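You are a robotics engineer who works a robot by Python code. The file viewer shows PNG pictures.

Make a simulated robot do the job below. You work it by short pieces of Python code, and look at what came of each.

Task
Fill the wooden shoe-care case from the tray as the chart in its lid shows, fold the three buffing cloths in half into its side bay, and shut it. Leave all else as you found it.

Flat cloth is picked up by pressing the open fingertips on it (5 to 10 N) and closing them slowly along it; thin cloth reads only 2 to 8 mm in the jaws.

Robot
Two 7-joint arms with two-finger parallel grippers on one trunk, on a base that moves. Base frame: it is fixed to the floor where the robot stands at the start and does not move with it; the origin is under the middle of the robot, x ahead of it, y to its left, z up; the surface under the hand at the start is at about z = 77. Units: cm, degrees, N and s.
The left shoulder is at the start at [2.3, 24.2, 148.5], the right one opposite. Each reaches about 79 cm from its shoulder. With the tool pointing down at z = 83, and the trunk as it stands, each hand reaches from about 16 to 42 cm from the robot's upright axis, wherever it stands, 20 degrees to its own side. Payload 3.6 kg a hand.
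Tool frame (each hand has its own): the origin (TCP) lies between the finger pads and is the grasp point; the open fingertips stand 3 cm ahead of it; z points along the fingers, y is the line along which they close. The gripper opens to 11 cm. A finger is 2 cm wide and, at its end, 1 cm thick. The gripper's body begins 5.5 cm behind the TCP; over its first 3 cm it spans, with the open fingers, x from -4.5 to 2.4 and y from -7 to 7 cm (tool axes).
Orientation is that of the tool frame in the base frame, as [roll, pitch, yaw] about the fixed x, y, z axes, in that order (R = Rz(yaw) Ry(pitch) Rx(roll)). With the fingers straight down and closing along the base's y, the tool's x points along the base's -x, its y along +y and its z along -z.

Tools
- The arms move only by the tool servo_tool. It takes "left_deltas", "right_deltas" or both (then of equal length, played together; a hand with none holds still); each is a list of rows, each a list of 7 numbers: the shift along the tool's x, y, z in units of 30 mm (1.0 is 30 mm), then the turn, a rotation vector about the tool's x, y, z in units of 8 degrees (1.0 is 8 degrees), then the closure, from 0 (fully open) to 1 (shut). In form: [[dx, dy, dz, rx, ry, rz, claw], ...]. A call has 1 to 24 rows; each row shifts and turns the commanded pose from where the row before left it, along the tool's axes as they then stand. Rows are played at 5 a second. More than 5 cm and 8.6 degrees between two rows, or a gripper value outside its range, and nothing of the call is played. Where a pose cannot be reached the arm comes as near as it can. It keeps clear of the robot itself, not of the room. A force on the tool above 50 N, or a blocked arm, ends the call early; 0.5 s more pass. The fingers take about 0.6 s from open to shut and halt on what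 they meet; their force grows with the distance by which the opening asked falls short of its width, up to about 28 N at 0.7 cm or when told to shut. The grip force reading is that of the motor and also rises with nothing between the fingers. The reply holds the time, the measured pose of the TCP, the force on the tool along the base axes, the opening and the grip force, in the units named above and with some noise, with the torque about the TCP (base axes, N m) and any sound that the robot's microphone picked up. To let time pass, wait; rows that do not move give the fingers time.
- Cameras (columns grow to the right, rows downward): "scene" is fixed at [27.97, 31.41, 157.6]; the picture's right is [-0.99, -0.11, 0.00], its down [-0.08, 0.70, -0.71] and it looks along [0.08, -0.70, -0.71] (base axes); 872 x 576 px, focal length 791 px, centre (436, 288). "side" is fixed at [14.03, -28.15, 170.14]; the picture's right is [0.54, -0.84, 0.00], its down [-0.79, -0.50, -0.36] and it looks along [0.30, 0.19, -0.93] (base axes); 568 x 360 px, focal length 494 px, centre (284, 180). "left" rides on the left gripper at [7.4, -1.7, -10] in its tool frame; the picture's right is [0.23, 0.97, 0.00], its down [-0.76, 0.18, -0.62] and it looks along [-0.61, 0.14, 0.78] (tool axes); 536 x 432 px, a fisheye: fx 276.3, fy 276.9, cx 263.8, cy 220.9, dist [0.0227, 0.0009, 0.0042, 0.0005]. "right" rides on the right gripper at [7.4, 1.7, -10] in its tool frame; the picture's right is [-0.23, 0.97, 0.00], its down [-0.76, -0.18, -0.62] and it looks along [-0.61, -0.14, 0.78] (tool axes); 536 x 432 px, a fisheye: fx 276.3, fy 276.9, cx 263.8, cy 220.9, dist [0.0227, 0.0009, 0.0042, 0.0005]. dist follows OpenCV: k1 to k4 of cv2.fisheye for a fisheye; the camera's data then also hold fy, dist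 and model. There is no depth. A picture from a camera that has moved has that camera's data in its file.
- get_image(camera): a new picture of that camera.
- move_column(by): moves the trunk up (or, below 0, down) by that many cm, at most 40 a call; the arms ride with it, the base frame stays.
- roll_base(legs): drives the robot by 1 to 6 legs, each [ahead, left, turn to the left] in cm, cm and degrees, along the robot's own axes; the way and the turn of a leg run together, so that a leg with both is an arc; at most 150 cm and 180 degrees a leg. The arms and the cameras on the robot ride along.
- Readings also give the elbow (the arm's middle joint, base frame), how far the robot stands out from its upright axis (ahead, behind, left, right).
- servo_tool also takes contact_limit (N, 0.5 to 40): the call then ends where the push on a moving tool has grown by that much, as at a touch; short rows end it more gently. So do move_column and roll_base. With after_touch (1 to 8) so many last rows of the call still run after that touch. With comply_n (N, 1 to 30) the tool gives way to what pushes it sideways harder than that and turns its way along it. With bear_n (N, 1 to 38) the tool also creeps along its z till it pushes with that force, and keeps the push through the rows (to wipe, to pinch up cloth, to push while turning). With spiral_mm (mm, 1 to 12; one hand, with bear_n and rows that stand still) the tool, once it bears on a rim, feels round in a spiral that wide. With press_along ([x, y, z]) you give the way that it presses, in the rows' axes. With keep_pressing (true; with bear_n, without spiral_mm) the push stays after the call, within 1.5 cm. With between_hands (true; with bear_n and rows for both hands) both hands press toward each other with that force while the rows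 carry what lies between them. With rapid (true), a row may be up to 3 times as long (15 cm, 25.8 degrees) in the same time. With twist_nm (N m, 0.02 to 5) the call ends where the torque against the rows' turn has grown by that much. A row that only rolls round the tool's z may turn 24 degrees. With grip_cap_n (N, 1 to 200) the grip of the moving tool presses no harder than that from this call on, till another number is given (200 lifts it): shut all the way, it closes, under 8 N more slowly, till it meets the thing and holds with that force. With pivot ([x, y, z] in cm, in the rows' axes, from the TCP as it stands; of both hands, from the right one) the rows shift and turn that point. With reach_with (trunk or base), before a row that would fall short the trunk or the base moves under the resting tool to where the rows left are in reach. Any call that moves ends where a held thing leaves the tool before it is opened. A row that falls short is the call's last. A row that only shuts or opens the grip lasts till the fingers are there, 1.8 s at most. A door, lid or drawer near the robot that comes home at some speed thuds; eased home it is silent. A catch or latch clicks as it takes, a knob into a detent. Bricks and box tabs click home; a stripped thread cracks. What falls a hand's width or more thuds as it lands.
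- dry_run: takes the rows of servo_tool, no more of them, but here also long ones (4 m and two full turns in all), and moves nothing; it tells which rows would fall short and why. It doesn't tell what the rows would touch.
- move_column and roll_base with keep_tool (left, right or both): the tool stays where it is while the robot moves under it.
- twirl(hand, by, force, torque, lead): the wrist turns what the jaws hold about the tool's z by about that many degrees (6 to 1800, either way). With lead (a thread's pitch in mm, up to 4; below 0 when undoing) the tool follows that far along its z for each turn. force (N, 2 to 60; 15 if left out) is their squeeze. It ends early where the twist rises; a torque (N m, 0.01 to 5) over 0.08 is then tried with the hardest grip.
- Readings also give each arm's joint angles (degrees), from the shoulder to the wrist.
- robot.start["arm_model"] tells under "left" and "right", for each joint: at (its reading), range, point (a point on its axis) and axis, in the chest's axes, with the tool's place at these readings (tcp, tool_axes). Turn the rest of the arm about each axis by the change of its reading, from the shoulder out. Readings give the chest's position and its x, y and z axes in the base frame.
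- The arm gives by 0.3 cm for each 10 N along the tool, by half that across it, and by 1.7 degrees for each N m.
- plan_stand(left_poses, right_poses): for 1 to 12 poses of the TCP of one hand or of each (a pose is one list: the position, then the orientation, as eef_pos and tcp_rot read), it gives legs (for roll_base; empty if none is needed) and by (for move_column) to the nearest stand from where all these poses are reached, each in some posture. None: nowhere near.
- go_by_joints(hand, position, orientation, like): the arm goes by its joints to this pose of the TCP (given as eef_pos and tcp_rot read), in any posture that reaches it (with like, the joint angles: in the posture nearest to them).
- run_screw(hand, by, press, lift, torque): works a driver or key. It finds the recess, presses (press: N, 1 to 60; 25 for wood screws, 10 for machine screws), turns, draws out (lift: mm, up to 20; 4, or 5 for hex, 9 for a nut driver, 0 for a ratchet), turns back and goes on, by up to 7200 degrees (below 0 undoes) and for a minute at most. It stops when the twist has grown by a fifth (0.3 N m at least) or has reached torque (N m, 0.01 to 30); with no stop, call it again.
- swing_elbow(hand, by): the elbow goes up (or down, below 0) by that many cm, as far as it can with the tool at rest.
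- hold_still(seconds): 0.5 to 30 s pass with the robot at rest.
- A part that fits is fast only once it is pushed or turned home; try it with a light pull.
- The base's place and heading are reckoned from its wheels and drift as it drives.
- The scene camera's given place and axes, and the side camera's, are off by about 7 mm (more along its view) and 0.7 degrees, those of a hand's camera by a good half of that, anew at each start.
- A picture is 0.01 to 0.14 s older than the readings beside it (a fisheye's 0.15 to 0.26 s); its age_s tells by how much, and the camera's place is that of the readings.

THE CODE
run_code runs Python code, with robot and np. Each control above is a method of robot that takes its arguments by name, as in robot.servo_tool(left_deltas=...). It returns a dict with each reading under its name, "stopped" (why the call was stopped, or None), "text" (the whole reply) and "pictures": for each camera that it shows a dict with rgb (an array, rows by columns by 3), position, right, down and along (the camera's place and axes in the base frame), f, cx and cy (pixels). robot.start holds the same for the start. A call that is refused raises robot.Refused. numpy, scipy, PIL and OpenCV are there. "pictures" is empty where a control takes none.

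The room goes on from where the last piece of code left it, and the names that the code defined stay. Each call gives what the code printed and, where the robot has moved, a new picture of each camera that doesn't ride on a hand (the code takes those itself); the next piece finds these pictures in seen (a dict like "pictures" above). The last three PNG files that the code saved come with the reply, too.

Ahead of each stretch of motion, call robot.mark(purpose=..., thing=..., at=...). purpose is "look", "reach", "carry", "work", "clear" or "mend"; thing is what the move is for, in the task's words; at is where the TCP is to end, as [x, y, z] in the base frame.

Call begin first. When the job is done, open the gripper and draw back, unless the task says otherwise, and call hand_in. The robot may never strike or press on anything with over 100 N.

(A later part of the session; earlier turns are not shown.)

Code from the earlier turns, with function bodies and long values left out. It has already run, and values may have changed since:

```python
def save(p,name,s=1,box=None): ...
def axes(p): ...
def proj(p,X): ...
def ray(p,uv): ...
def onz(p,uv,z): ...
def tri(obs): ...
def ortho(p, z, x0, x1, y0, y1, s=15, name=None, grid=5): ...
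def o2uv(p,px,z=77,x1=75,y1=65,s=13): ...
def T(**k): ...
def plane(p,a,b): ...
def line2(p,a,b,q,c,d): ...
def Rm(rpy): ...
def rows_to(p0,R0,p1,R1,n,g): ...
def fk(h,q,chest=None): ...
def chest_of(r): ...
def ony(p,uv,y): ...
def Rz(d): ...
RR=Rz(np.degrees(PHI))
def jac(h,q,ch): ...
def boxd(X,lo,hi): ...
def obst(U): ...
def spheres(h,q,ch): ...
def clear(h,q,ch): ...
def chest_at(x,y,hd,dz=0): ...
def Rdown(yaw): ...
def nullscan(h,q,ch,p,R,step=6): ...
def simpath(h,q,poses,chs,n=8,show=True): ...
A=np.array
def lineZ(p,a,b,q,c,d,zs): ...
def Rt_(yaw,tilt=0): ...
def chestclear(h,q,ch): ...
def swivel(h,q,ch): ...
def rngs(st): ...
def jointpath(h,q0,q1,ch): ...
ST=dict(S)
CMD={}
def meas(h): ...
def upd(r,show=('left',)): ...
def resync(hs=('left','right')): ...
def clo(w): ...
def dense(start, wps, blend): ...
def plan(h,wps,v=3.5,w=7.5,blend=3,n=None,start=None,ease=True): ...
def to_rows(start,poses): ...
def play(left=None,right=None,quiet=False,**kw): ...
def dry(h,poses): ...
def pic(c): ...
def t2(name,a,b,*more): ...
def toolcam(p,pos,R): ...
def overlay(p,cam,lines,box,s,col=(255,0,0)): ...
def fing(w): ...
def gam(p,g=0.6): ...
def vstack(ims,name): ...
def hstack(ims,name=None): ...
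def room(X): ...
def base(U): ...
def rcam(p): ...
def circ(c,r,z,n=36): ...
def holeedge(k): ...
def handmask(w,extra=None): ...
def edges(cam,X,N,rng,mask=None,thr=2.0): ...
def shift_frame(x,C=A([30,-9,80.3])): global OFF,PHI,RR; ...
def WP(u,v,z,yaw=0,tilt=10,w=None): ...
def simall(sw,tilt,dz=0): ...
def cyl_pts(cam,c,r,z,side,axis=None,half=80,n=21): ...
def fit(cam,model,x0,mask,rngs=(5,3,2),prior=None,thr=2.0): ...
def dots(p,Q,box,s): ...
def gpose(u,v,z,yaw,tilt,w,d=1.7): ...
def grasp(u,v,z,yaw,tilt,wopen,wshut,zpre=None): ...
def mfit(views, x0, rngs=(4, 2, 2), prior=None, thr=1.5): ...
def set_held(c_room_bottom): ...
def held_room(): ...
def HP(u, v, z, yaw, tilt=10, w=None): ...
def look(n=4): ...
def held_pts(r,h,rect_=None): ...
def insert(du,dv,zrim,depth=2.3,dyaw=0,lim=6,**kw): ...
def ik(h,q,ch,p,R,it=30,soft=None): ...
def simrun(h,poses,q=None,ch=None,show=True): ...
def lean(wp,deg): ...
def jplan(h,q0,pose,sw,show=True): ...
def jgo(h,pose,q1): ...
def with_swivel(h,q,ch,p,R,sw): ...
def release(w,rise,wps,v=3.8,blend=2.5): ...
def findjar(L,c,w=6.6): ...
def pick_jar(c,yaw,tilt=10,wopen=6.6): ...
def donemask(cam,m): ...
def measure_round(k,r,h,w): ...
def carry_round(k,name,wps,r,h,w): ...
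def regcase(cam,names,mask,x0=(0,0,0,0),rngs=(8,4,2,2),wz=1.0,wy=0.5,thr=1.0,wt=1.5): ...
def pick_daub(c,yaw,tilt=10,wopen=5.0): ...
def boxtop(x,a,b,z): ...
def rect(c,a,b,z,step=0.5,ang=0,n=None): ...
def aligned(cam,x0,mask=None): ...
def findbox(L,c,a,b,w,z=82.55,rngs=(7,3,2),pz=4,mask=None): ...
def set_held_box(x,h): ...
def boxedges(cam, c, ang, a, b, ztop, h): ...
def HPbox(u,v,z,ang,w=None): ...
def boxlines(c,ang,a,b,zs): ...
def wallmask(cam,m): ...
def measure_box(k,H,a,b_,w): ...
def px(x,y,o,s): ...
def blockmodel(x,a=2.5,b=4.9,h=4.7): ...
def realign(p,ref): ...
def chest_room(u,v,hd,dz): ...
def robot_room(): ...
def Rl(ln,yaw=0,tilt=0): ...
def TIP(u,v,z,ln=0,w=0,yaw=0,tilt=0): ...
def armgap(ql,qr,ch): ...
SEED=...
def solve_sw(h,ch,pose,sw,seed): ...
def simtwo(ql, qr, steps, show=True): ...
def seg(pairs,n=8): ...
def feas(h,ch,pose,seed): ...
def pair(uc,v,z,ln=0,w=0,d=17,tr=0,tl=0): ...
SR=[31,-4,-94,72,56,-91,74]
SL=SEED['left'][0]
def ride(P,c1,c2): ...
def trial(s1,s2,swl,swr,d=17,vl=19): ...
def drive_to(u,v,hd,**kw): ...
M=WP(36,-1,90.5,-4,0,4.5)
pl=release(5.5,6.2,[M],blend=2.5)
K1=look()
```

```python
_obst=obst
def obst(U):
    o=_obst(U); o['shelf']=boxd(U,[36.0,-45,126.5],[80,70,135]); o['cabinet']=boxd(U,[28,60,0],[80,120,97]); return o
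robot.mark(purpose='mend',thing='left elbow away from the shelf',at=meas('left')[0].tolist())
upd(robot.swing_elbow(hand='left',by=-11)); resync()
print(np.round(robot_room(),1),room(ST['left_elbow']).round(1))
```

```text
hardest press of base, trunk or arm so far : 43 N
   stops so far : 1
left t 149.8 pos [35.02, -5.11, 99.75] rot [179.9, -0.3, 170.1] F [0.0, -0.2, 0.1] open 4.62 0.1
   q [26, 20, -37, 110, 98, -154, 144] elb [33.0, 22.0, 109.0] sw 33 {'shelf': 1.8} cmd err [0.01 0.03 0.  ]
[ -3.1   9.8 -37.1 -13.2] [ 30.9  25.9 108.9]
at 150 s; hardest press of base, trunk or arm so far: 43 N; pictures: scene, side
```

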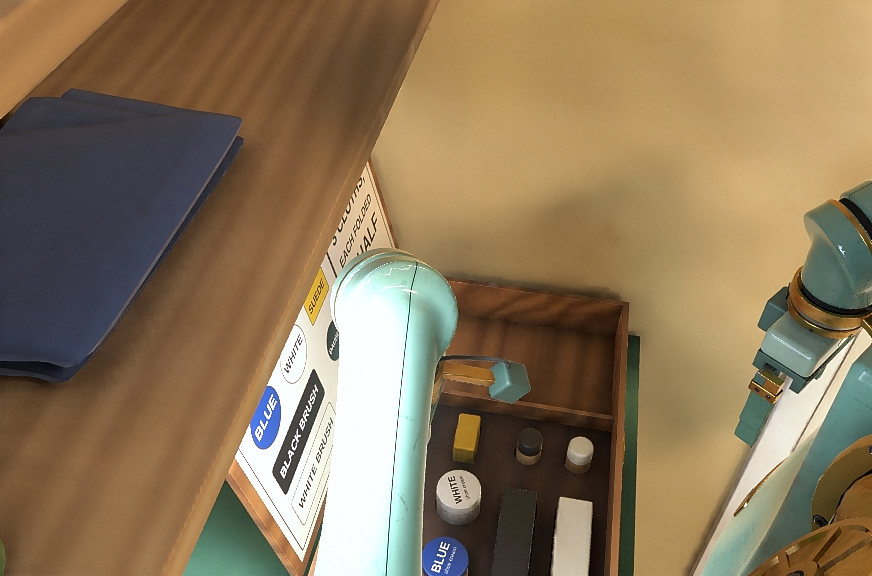

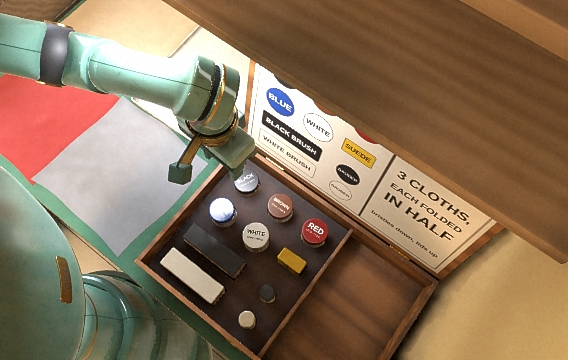

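```python
def trial(s1,s2,swl,swr,d=17,vl=19):
    c1=chest_room(*s1);c2=chest_room(*s2)
    P0_=pair(27.3,21.7,77.6,d=d);P1_=pair(28.5,vl,94.5,12,d=d)
    ql,e1=solve_sw('left',c1,P0_[0],swl,SL);qr,e2=solve_sw('right',c1,P0_[1],swr,SR)
    print(s1,s2,swl,swr,ql.round(),qr.round())
    chs=[chest_room(*(A(s1)*(1-s)+A(s2)*s)) for s in np.linspace(0,1,7)[1:]]; RD=[ride(P1_,c1,c) for c in chs]
    simtwo(ql,qr,[('lift',*seg([P0_,P1_]),c1),('drive',[r[0] for r in RD],[r[1] for r in RD],chs),('over',*seg([RD[-1],pair(29.5,-26,93.5,20,d=d),pair(29.5,-37,89,25,d=d)],10),c2),('lay',*seg([pair(29.5,-37,89,25,d=d),pair(29.5,-27.3,80,25,d=d)]),c2)])
trial((-4,30,-33,-13.2),(-3,8,-54,-13.2),30,35)
ch=chest_room(-4,30,-33,-13.2)
qr0=A(ST['right_joint angles'])
for z in (86,92):
    T_=TIP(18.8,21.7,z); q1,e=solve_sw('right',ch,T_,35,SR); print(q1.round(),jointpath('right',qr0,q1,ch))
    for s in np.linspace(0,1,9):
        t,Rt,pts,_=fk('right',qr0*(1-s)+q1*s,ch); print('   ',room(t).round(),room(pts[5]).round(),room(pts[3]).round(),round(chestclear('right',qr0*(1-s)+q1*s,ch),1))
```

```text
(-4, 30, -33, -13.2) (-3, 8, -54, -13.2) 30 35 [ 19.  14. -40.  78.  51. -99.  98.] [ 27.   1. -83.  78.  54. -97.  75.]
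   lift L [20, 18, -30, 109, 75, -128, 116] sw27 {} R [39, -1, -81, 103, 98, -158, 124] sw40 {'chest': -0.2} e0.0/0.0 gap2.6
   drive L [20, 18, -30, 109, 75, -128, 116] sw27 {} R [51, 0, -91, 102, 97, -140, 120] sw56 {'chest': -0.2} e0.0/0.0 gap2.6
   over L [44, -1, -30, 49, 46, -73, 96] sw22 {'lid': 3.4, 'wallR': 1.6} R [55, 8, -83, 71, 60, -101, 45] sw66 {'wallR': 1.6, 'chest': 2.2} e0.0/0.0 gap2.3
   lay L [28, 9, -32, 61, 45, -64, 91] sw27 {'lid': 1.5, 'wallR': 2.8, 'case': -0.1} R [45, -3, -91, 59, 49, -93, 52] sw61 {'wallR': 2.8, 'case': -0.1} e0.0/0.0 gap2.6
[  29.    3.  -79.   95.   67. -119.   89.] {'chest': -1.8}
    [ 2.  3. 97.] [  2.   2. 116.] [-25.   2. 107.] 3.1
    [10. -5. 98.] [  5.   4. 114.] [-22.   2. 106.] 5.4
    [ 20.  -6. 105.] [  8.   7. 113.] [-19.   2. 105.] 4.3
    [ 28.   1. 113.] [ 11.   9. 112.] [-16.   2. 105.] 3.4
    [ 31.  14. 118.] [ 13.  12. 112.] [-13.   2. 104.] 2.6
    [ 28.  27. 115.] [ 15.  15. 111.] [-10.   1. 105.] 2.1
    [ 23.  35. 106.] [ 17.  17. 110.] [ -7.   1. 105.] 1.9
    [19. 32. 95.] [ 18.  20. 109.] [ -4.   1. 106.] -1.5
    [19. 22. 89.] [ 19.  22. 108.] [ -1.   1. 107.] 0.0
[  32.    2.  -77.  104.   81. -136.  102.] {'chest': -2.8}
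    [ 2.  3. 97.] [  2.   2. 116.] [-25.   2. 107.] 3.1
    [11. -4. 99.] [  5.   4. 115.] [-22.   2. 105.] 5.5
    [ 21.  -5. 108.] [  8.   6. 115.] [-19.   2. 105.] 4.5
    [ 28.   2. 117.] [ 11.   9. 115.] [-16.   2. 105.] 3.7
    [ 30.  16. 123.] [ 13.  11. 115.] [-12.   1. 105.] 3.1
    [ 26.  29. 120.] [ 15.  14. 115.] [ -9.   1. 105.] 2.7
    [ 20.  35. 111.] [ 17.  17. 115.] [ -6.   1. 106.] 0.4
    [ 16.  32. 100.] [ 18.  19. 114.] [ -3.   1. 107.] -2.6
    [19. 22. 95.] [ 19.  22. 114.] [  0.   0. 108.] -1.1
at 150 s; hardest press of base, trunk or arm so far: 43 N; pictures: none, as the robot has not moved
```

```python
pl=plan('left',[TIP(35.5,-1,92.5,0,4.5,-4)],v=2.5); q,wst,e=simrun('left',pl)
robot.mark(purpose='reach',thing='grey buffing cloth',at=base([35,22,95.5]).tolist())
play(left=pl,quiet=True)
drive_to(-4,30,-33)
ch=chest_of(ST); print(room(meas('left')[0]).round(1),room(meas('right')[0]).round(1),ST['left_joint angles'],clear('left',ST['left_joint angles'],ch))
L1=look(); 
for T1 in [TIP(19,8,90),TIP(19,3,91)]:
    q1,e=solve_sw('right',ch,T1,35,SR); qr0=A(ST['right_joint angles']); print(q1.round(),jointpath('right',qr0,q1,ch),min(armgap(A(ST['left_joint angles']),qr0*(1-s)+q1*s,ch) for s in np.linspace(0,1,15)))
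    print([room(fk('right',qr0*(1-s)+q1*s,ch)[0]).round().tolist() for s in np.linspace(0,1,9)])
ortho(L1,77.6,20,72,0,66,12,'a.png')
```

```text
sim left 4 rows q [24, 21, -41, 105, 83, -136, 130] elb [33.0, 23.0, 109.0] sw 35 e0.0 {'shelf': 2.6}
   left joints allow a turn about the tool's z of : [300.0, -60.0]
   hardest press of base, trunk or arm so far : 43 N
   stops so far : 1
   hardest press of base, trunk or arm so far : 43 N
   stops so far : 1
base [ -4.2  30.4 -33.  -13.2] t 153.4
[35.6 22.3 95.5] [ 2.3  3.1 97. ] [23.7, 20.2, -39.8, 105.4, 82.0, -137.4, 129.6] {'shelf': 6.0, 'lid': 14.0, 'wallR': 56.1, 'wallB': 31.5, 'case': 19.3, 'table': 23.8, 'cabinet': 8.3}
[  25.   18.  -58.  107.   77. -130.   76.] {'chest': 3.1} 0.48504493370106827
[[2.0, 3.0, 97.0], [10.0, -6.0, 100.0], [19.0, -9.0, 108.0], [26.0, -4.0, 117.0], [29.0, 7.0, 121.0], [28.0, 18.0, 117.0], [24.0, 23.0, 108.0], [20.0, 19.0, 98.0], [19.0, 8.0, 93.0]]
[  23.   20.  -48.  108.   79. -134.   69.] {'chest': 3.1} 4.5174072197546415
[[2.0, 3.0, 97.0], [10.0, -7.0, 100.0], [18.0, -10.0, 108.0], [25.0, -6.0, 117.0], [28.0, 4.0, 121.0], [28.0, 14.0, 117.0], [25.0, 18.0, 108.0], [21.0, 14.0, 98.0], [19.0, 3.0, 94.0]]
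at 153 s; hardest press of base, trunk or arm so far: 43 N; pictures: scene, side, a.png
```

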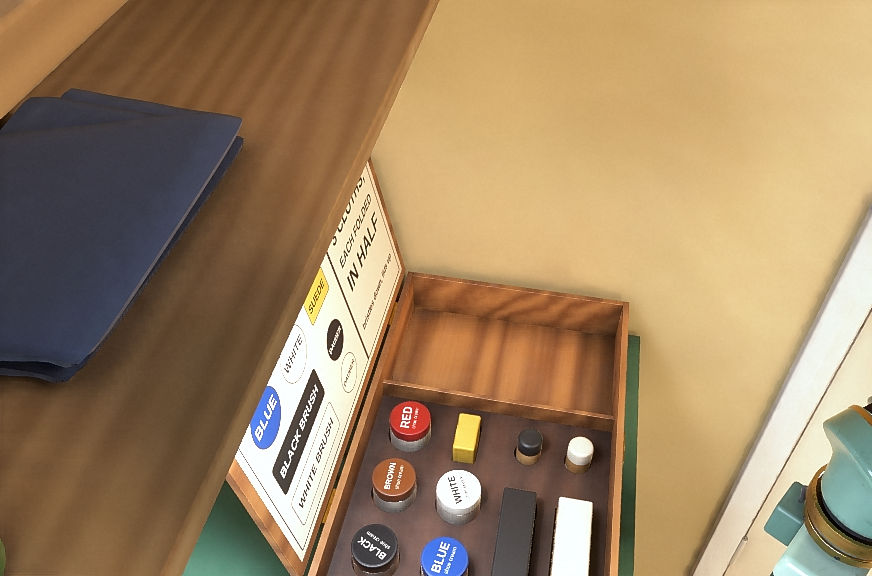

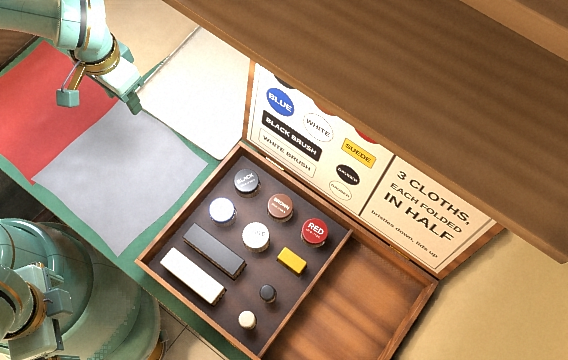

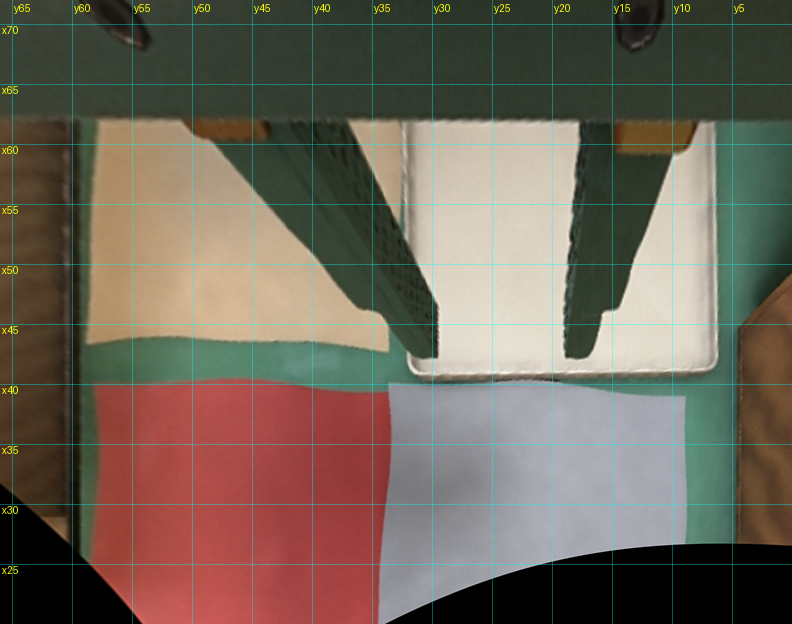

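```python
def spheres2(h,q,ch,w=4.5):
    t,Rt,_,_=fk(h,q,ch)
    return np.r_[spheres(h,q,ch),[(*(t+Rt@[0,s*(w/2+0.7),z]),1.3) for s in(1,-1) for z in(2,-1,-4)]]
def armgap(ql,qr,ch):
    a=spheres2('left',ql,ch);b=spheres2('right',qr,ch)
    return float((np.linalg.norm(a[:,None,:3]-b[None,:,:3],axis=-1)-a[:,None,3]-b[None,:,3]).min())
plL=plan('left',[TIP(35.9,21.3,82,0,4.5)],v=3); qL,_,_=simrun('left',plL)
for T1 in [TIP(19,8,88),TIP(19,3,89),TIP(18,-2,90)]:
    q1,e=solve_sw('right',ch,T1,35,SR); print(q1.round(),jointpath('right',qr0,q1,ch),round(min(armgap(qL,qr0*(1-s)+q1*s,ch) for s in np.linspace(0,1,21)),1))
    print([room(fk('right',qr0*(1-s)+q1*s,ch)[0]).round().tolist() for s in np.linspace(0,1,9)])
    plR=plan('right',[TIP(18.9,14,87,0,4.5),TIP(18.9,22,82,0,4.5)],start=(T1[0],T1[1],clo(4.5))); simrun('right',plR,q1)
```

```text
sim left 5 rows q [21, 16, -43, 86, 59, -109, 107] elb [30.0, 45.0, 107.0] sw 33 e0.0 {}
[  24.   17.  -58.  104.   72. -125.   72.] {'chest': 3.1} 1.0
[[2.0, 3.0, 97.0], [10.0, -6.0, 100.0], [19.0, -9.0, 107.0], [26.0, -4.0, 116.0], [29.0, 6.0, 119.0], [29.0, 17.0, 116.0], [25.0, 22.0, 106.0], [21.0, 19.0, 96.0], [19.0, 8.0, 91.0]]
sim right 6 rows q [20, 1, -71, 88, 54, -113, 75] elb [-4.0, 4.0, 106.0] sw 23 e0.0 {'chest': 0.7}
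[  22.   19.  -48.  105.   74. -128.   64.] {'chest': 3.1} 0.6
[[2.0, 3.0, 97.0], [10.0, -7.0, 100.0], [18.0, -11.0, 108.0], [25.0, -7.0, 116.0], [29.0, 3.0, 119.0], [29.0, 13.0, 116.0], [26.0, 18.0, 106.0], [22.0, 14.0, 96.0], [19.0, 3.0, 92.0]]
sim right 8 rows q [16, 0, -68, 88, 51, -114, 72] elb [-5.0, 6.0, 105.0] sw 17 e0.0 {'chest': -0.2}
[  21.   23.  -41.  106.   77. -129.   59.] {'chest': 3.1} 3.4
[[2.0, 3.0, 97.0], [10.0, -7.0, 100.0], [17.0, -12.0, 108.0], [24.0, -9.0, 116.0], [28.0, 0.0, 120.0], [29.0, 9.0, 116.0], [26.0, 13.0, 107.0], [22.0, 9.0, 97.0], [18.0, -2.0, 93.0]]
sim right 9 rows q [15, -1, -66, 88, 49, -115, 71] elb [-5.0, 7.0, 105.0] sw 15 e0.0 {'chest': -0.7}
at 153 s; hardest press of base, trunk or arm so far: 43 N; pictures: none, as the robot has not moved
```

```python
T1=TIP(18,-3,90,0,4.5); q1,e=solve_sw('right',ch,T1,52,SR)
gap=min(armgap(qL,qr0*(1-s)+q1*s,ch) for s in np.linspace(0,1,21)); print(q1.round(),jointpath('right',qr0,q1,ch),gap)
plR=plan('right',[TIP(18.9,12,88.5,0,4.5),TIP(18.9,21.9,82,0,4.5)],start=T1); qR,wst,_=simrun('right',plR,q1); print(armgap(qL,qR,ch))
def lookh(h,n=3):
    ps=[pic(h) for i in range(n)]; q=dict(ps[-1]); q['rgb']=np.mean([p['rgb'] for p in ps],0).astype(np.uint8)
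    for k in('position','right','down','along'): q[k]=np.mean([p[k] for p in ps],0)
    return rcam(q)
if gap>3:
    robot.mark(purpose='reach',thing='grey buffing cloth',at=plL[-1][0].tolist())
    p,R,g=CMD['right']
    play(left=plL,right=[(p,R,clo(w)) for w in np.linspace(11,4.5,len(plL)+1)[1:]],quiet=True)
    robot.mark(purpose='reach',thing='grey buffing cloth',at=plR[-1][0].tolist())
    r=jgo('right',T1,q1)
    if not r['stopped'] and ST['right_joint angles'][5]<0:
        RK=lookh('right')
        play(right=plan('right',[TIP(18.9,12,88.5,0,4.5),TIP(18.9,21.9,82,0,4.5)]))
        LL,LR=lookh('left'),lookh('right')
        hstack([ortho(LL,77.6,10,44,4,40,18),ortho(LR,77.6,10,44,4,40,18)],'a.png')
```

```text
[  31.   32.  -56.  105.   81. -116.   60.] {'chest': 3.1} 3.0378312195224
sim right 10 rows q [24, 2, -76, 88, 57, -111, 78] elb [-3.0, 3.0, 106.0] sw 29 e0.0 {'chest': 1.4}
2.7824357090771805
   left joints allow a turn about the tool's z of : [290.0, -80.0]
   right joints allow a turn about the tool's z of : [50.0, -360.0]
   hardest press of base, trunk or arm so far : 43 N
   stops so far : 1
   hardest press of base, trunk or arm so far : 43 N
   stops so far : 1
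right t 161.1 pos [17.22, -5.35, 93.01] rot [-180.0, -0.1, 174.5] F [-0.3, -0.1, 0.1] open 4.49 0.0
   q [32, 32, -56, 105, 81, -116, 61] elb [-11.0, -12.0, 112.0] sw 54 {} cmd err [-0.05  0.11  0.01]
   right joints allow a turn about the tool's z of : [70.0, -270.0]
   hardest press of base, trunk or arm so far : 43 N
   stops so far : 1
right t 163.6 pos [20.64, 19.29, 85.03] rot [-180.0, 0.1, 174.4] F [0.2, 0.0, 0.2] open 4.49 0.0
   q [24, 2, -76, 88, 57, -111, 78] elb [-3.0, 3.0, 106.0] sw 29 {} cmd err [-0.01  0.07  0.03]
at 164 s; hardest press of base, trunk or arm so far: 43 N; pictures: scene, side, a.png
```

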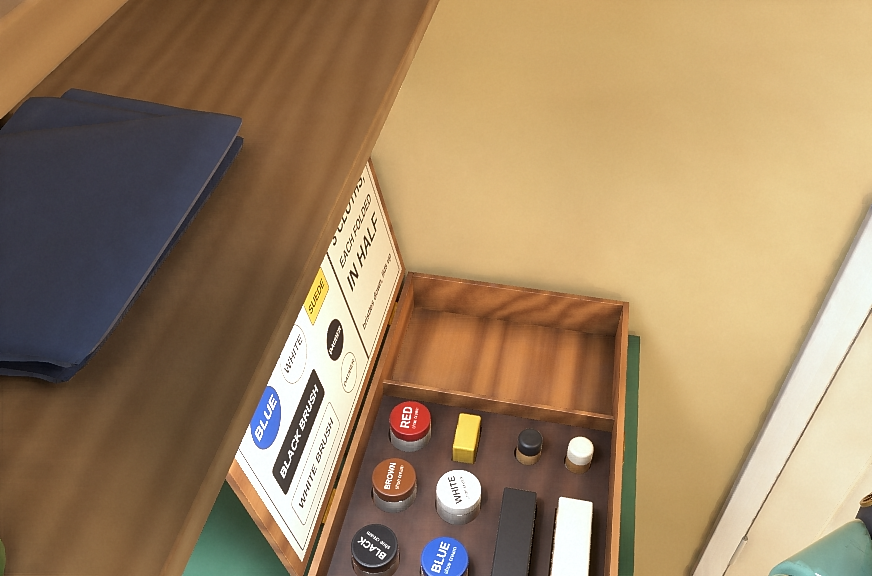

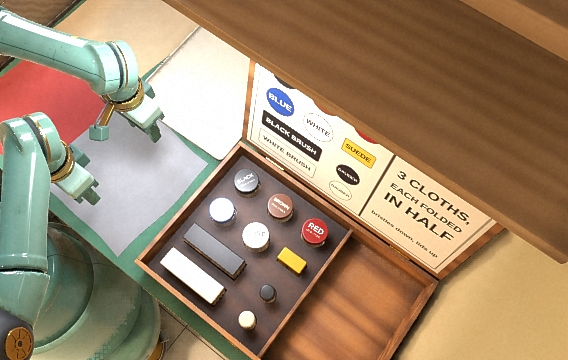

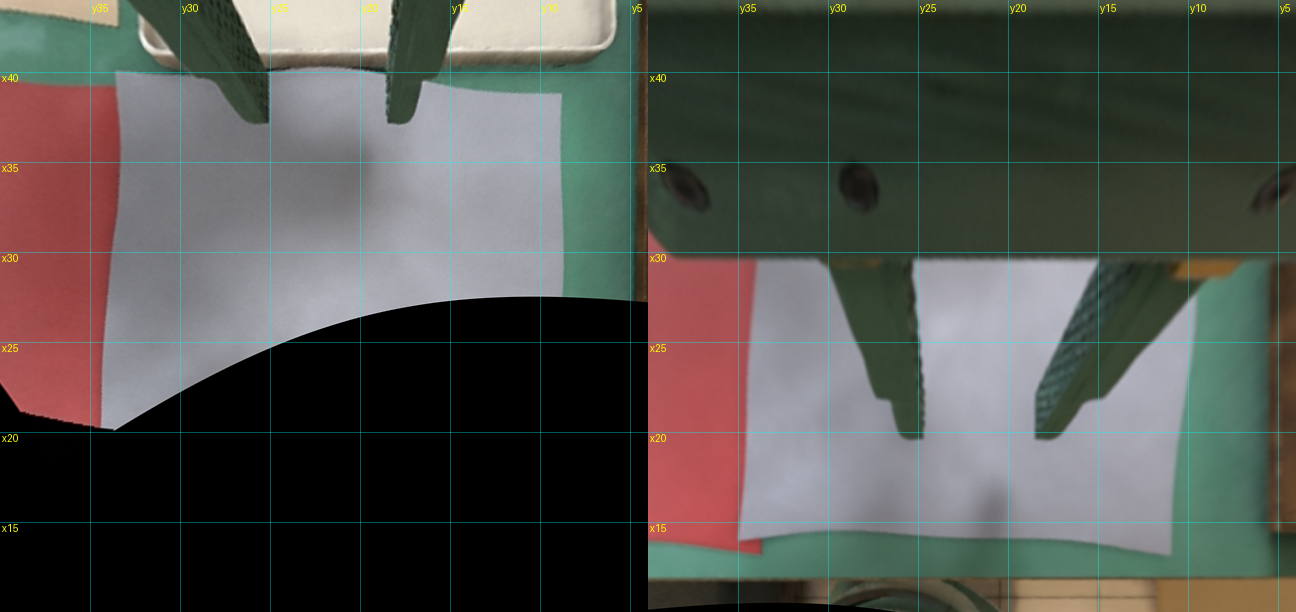

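```python
_upd=upd
def upd(r,show=('left',)):
    r2={k:v for k,v in r.items() if not any(s in k for s in('joints allow','hardest press','stops so far','stopped in row'))}
    _upd(r2,show); return r
def plan2(wl,wr,**kw):
    a=plan('left',wl,**kw);b=plan('right',wr,**kw); n=max(len(a),len(b))
    return plan('left',wl,**{**kw,'n':n}),plan('right',wr,**{**kw,'n':n})
def tips(): return [room(meas(h)[0]+3*meas(h)[1][:,2]).round(2) for h in('left','right')]
resync()
a,b=plan2([TIP(35.9,21.1,80,0,4.5,-3),TIP(35.9,21.1,78.2,0,4.5,-3)],[TIP(18.4,22.65,80,0,4.5,-3),TIP(18.4,22.65,78.0,0,4.5,-3)],v=1.6,blend=0.8)
robot.mark(purpose='reach',thing='grey buffing cloth',at=a[-1][0].tolist())
play(left=a,right=b,quiet=True); print(ST['left_contact_force'],ST['right_contact_force'],tips())
r=play(left=[CMD['left']]*5,right=[CMD['right']]*5,bear_n=7); print(tips())
```

```text
[0.0, 0.0, 0.2] [-0.4, 0.3, -0.1] [array([35.85, 21.06, 78.24]), array([18.37, 22.63, 78.01])]
   left_mean force : [0.04, 0.14, 1.27]
   right_mean force : [-1.31, -0.2, 4.33]
left t 166.8 pos [37.42, 16.73, 80.16] rot [-180.0, -0.1, 171.4] F [-0.1, 0.9, 4.1] open 4.44 0.4
   q [22, 14, -46, 74, 53, -95, 97] elb [30.0, 43.0, 107.0] sw 35 {} cmd err [-0.06 -0.   -1.04]
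right t 166.8 pos [20.16, 20.03, 80.15] rot [-179.9, -0.1, 171.4] F [-2.7, -0.8, 10.1] open 4.51 0.2
   q [22, 0, -78, 77, 50, -98, 75] elb [-3.0, 4.0, 106.0] sw 28 {} cmd err [-0.06  0.01 -0.85]
[array([35.83, 21.09, 77.16]), array([18.33, 22.65, 77.15])]
at 167 s; hardest press of base, trunk or arm so far: 43 N; pictures: scene, side
```

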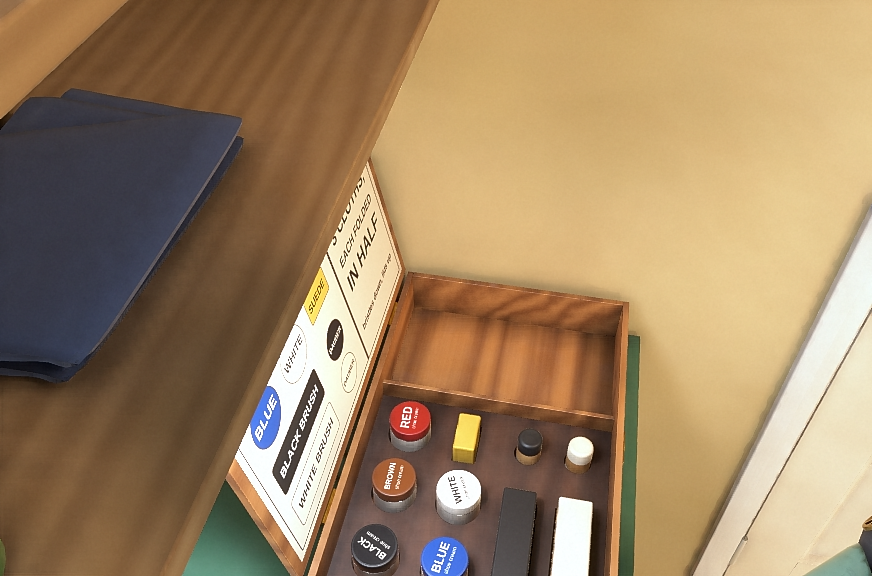

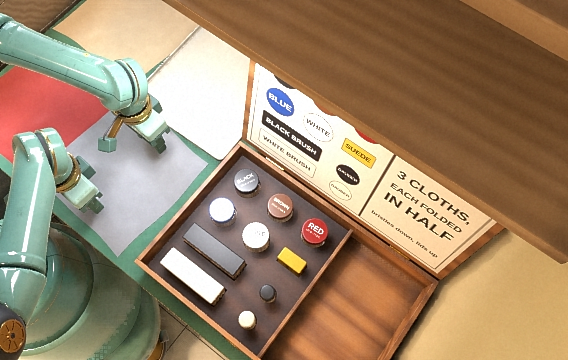

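```python
def still(h,ws): return [(CMD[h][0],CMD[h][1],clo(w)) for w in ws]
ws=[4.5,4.5,4.5]+list(np.arange(4.0,-0.1,-0.5))+[0,0]
robot.mark(purpose='work',thing='pinch the grey cloth on its midline',at=CMD['left'][0].tolist())
r=play(left=still('left',ws),right=still('right',ws),bear_n=7); print(tips())
def both(box=(100,40,440,280),s=2,name='a.png'):
    global LL,LR
    LL,LR=lookh('left'),lookh('right')
    hstack([overlay(gam(LL,0.8),LL,[],box,s),overlay(gam(LR,0.8),LR,[],box,s)],name)
both((0,0,536,300),1)
hstack([overlay(LL,LL,[],(40,30,500,280),2),overlay(LR,LR,[],(40,30,500,280),2)],'a.png')
```

```text
left_mean force : [-0.54, 2.35, 6.92]
   right_mean force : [-0.64, -0.35, 6.93]
left t 171.6 pos [37.45, 16.76, 80.14] rot [179.8, -0.3, 171.1] F [-0.7, 2.3, 7.0] open 0.79 19.6
   q [22, 14, -46, 74, 54, -96, 96] elb [30.0, 43.0, 107.0] sw 35 {} cmd err [ 0.03  0.03 -0.02]
right t 171.6 pos [20.21, 20.02, 80.16] rot [-179.8, 0.2, 171.2] F [0.4, -0.6, 5.6] open 0.22 28.1
   q [22, 0, -78, 77, 49, -98, 75] elb [-3.0, 4.0, 106.0] sw 28 {} cmd err [ 0.05 -0.01  0.01]
[array([35.85, 21.13, 77.14]), array([18.4 , 22.64, 77.16])]
at 172 s; hardest press of base, trunk or arm so far: 43 N; pictures: scene, side, a.png
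```

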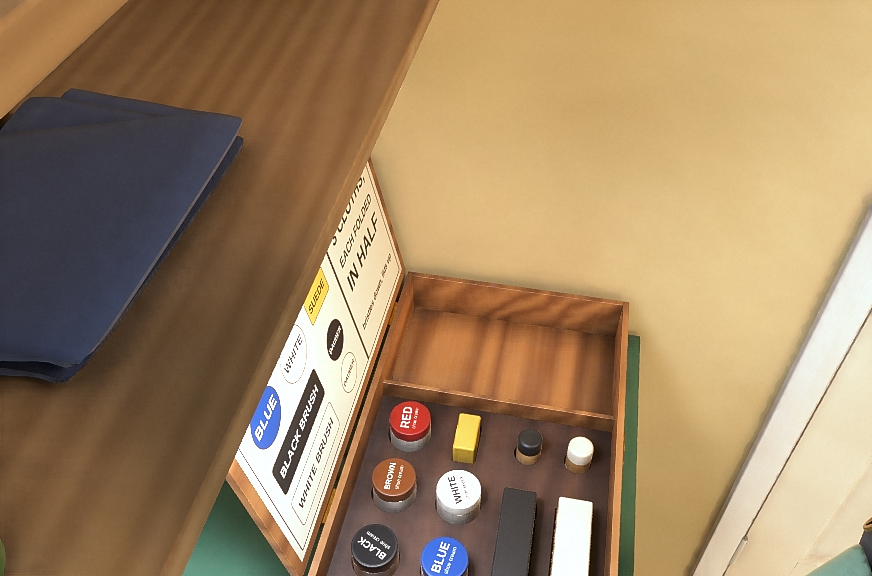

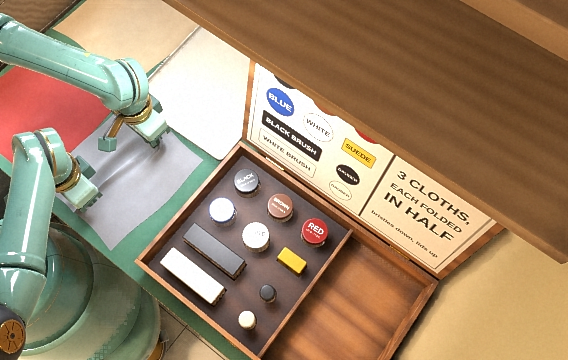

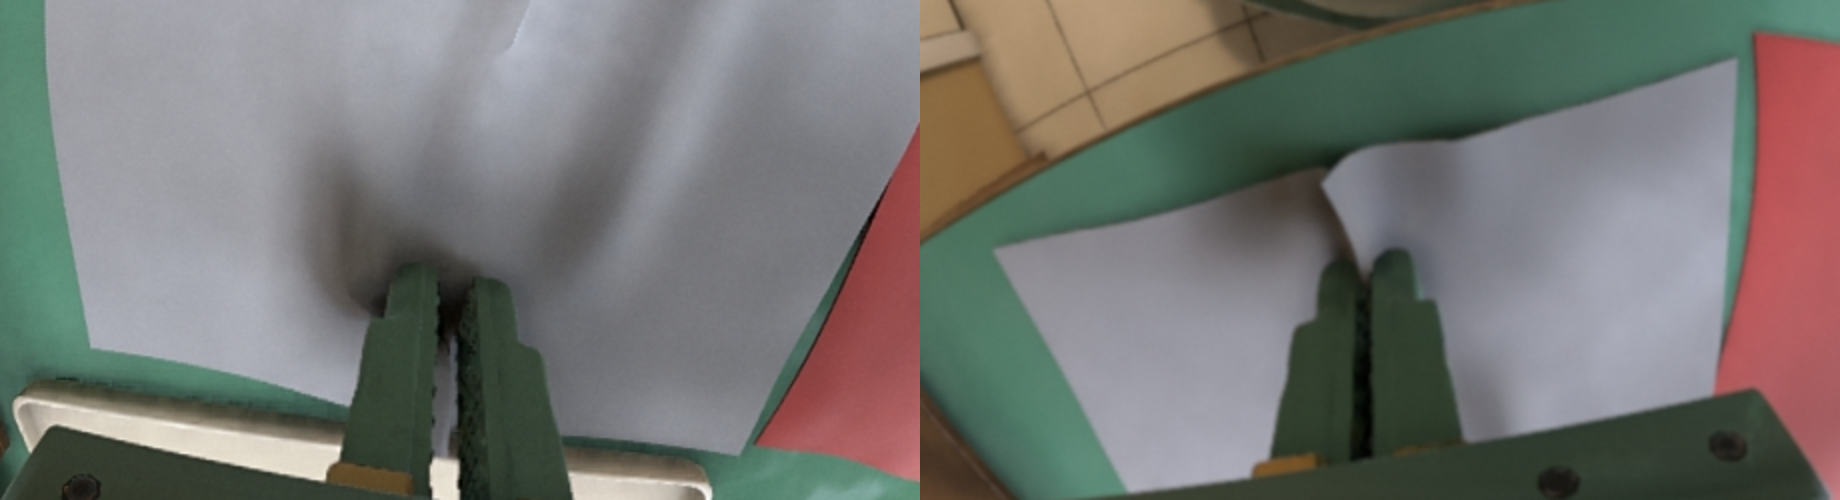

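```python
LL=lookh('left',5)
hstack([overlay(gam(LL,0.5),LL,[],(180,110,350,270),5),ortho(LL,77.4,24,44,6,38,25)],'a.png')
```

```text
at 172 s; hardest press of base, trunk or arm so far: 43 N; pictures: a.png
```

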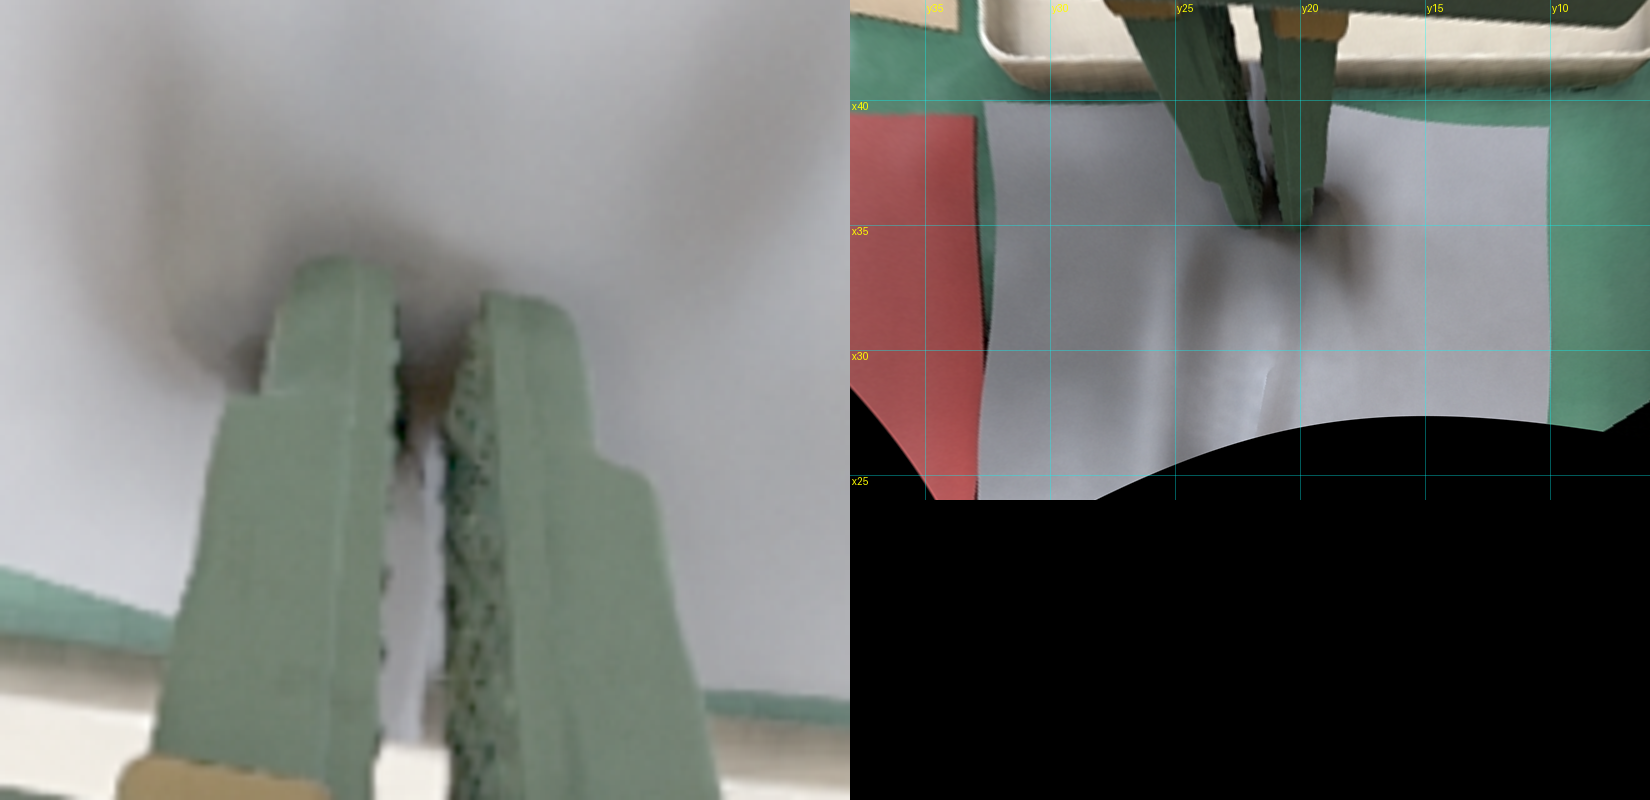

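```python
def up(h,dz,dv=0,du=0): p,R,g=CMD[h]; return (p+RR@A([du,dv,dz]),R,g)
a,b=plan2([up('left',5)],[up('right',5)],v=1.2)
robot.mark(purpose='work',thing='fold the grey cloth in half by lifting its midline',at=a[-1][0].tolist())
play(left=a,right=b)
both((40,30,500,280),2)
```

```text
left t 173.3 pos [37.49, 16.74, 84.92] rot [180.0, -0.4, 171.2] F [-1.1, 0.2, 0.0] open 0.24 4.4
   q [22, 16, -43, 85, 60, -108, 104] elb [30.0, 45.0, 107.0] sw 33 {} cmd err [ 0.04 -0.02 -0.22]
right t 173.3 pos [20.28, 20.02, 84.93] rot [-179.8, 0.2, 171.0] F [1.2, 0.2, 0.1] open 0.22 28.1
   q [21, 1, -75, 88, 55, -112, 82] elb [-4.0, 4.0, 106.0] sw 25 {} cmd err [ 0.07  0.   -0.23]
at 173 s; hardest press of base, trunk or arm so far: 43 N; pictures: scene, side, a.png
```

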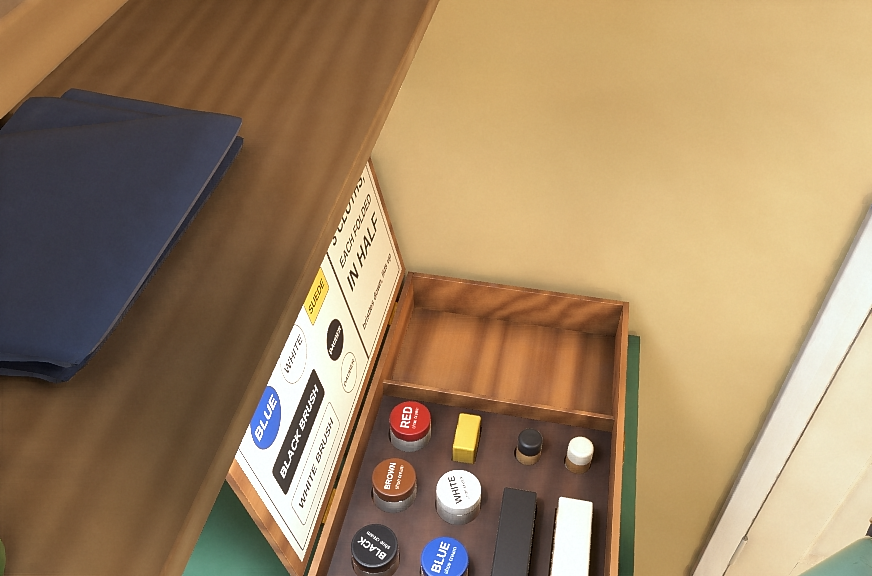

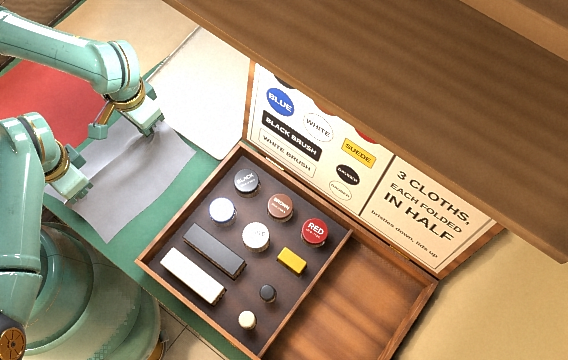

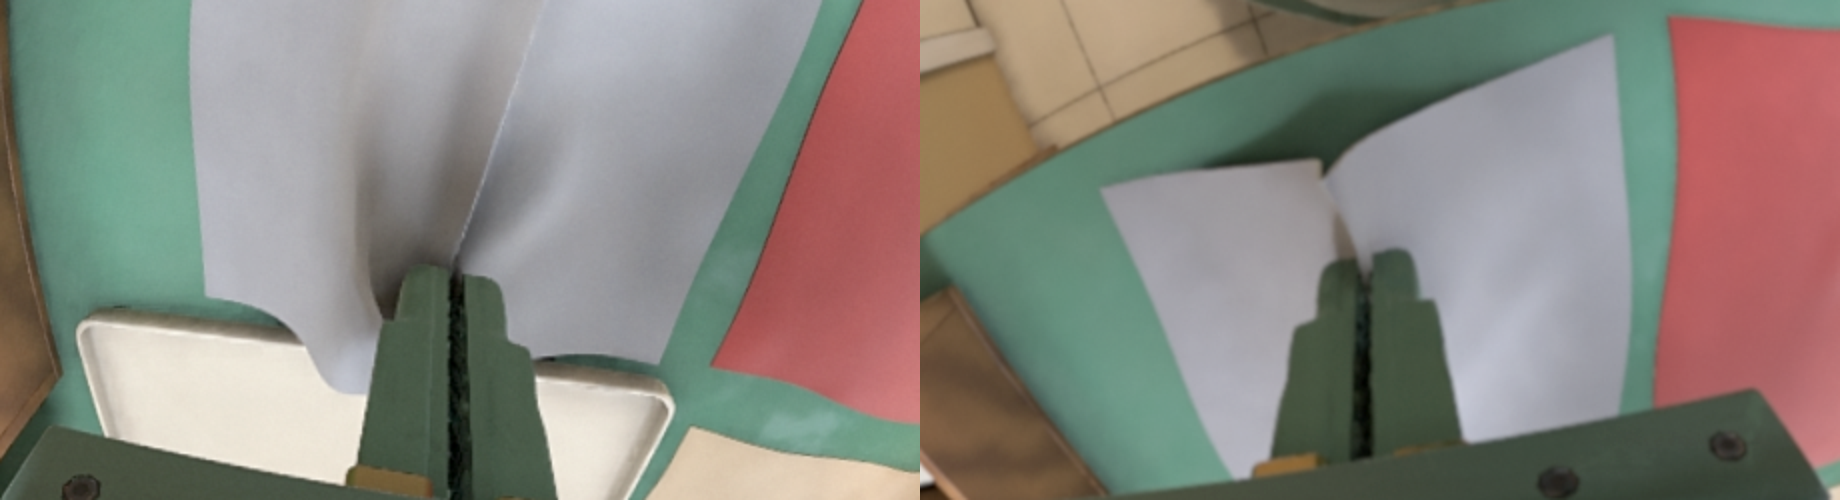

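```python
print(CMD['left'][2],CMD['right'][2])
def pairc(uc,vc,z,ang,d,ln=0,w=0):
    o=Rz(ang)@A([d/2,0,0]); out=[]
    for s in(1,-1):
        R=RR@Rz(ang)@RR.T@Rl(ln); out.append((base([uc+s*o[0],vc+s*o[1],z])-3*R[:,2],R,clo(w)))
    return tuple(out)
def cur_pair():
    l,r=tips(); c=(l+r)/2; return c,np.degrees(np.arctan2(*(l-r)[[1,0]])),np.linalg.norm((l-r)[:2])
print(cur_pair()); D=17.25
def planpair(wps,**kw): return plan2([p[0] for p in wps],[p[1] for p in wps],**kw)
a,b=planpair([pairc(27.3,21.8,90,-4,D),pairc(28.5,17,94.7,-3,D)],v=2.2,blend=2)
simtwo(A(ST['left_joint angles']),A(ST['right_joint angles']),[('lift',a,b,chest_of(ST))])
robot.mark(purpose='work',thing='fold the grey cloth in half by lifting its midline',at=a[-1][0].tolist())
play(left=a,right=b)
both((40,30,500,280),2)
save(pic('side'),'b.png',4,(0,30,260,270))
```

```text
1.0 1.0
(array([27.18 , 21.875, 81.925]), np.float64(-5.019412574453403), np.float64(17.48706093087115))
   lift L [32, 12, -40, 95, 84, -142, 129] sw30 {'shelf': 3.8} R [32, 6, -68, 109, 90, -146, 106] sw33 {'chest': -1.2} e0.0/0.0 gap2.8
left t 175.8 pos [38.31, 12.11, 97.51] rot [-179.6, -0.1, 171.7] F [-0.2, -0.2, -0.1] open 0.24 4.6
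   q [32, 12, -40, 95, 83, -140, 128] elb [33.0, 40.0, 109.0] sw 30 {'shelf': 4.0} cmd err [ 0.07  0.03 -0.19]
right t 175.8 pos [21.25, 14.62, 97.38] rot [179.8, -0.3, 171.4] F [0.3, 0.3, 0.4] open 0.22 27.9
   q [32, 7, -69, 108, 89, -143, 105] elb [-1.0, -2.0, 109.0] sw 35 {} cmd err [ 0.07 -0.08 -0.32]
at 177 s; hardest press of base, trunk or arm so far: 43 N; pictures: scene, side, a.png, b.png
```

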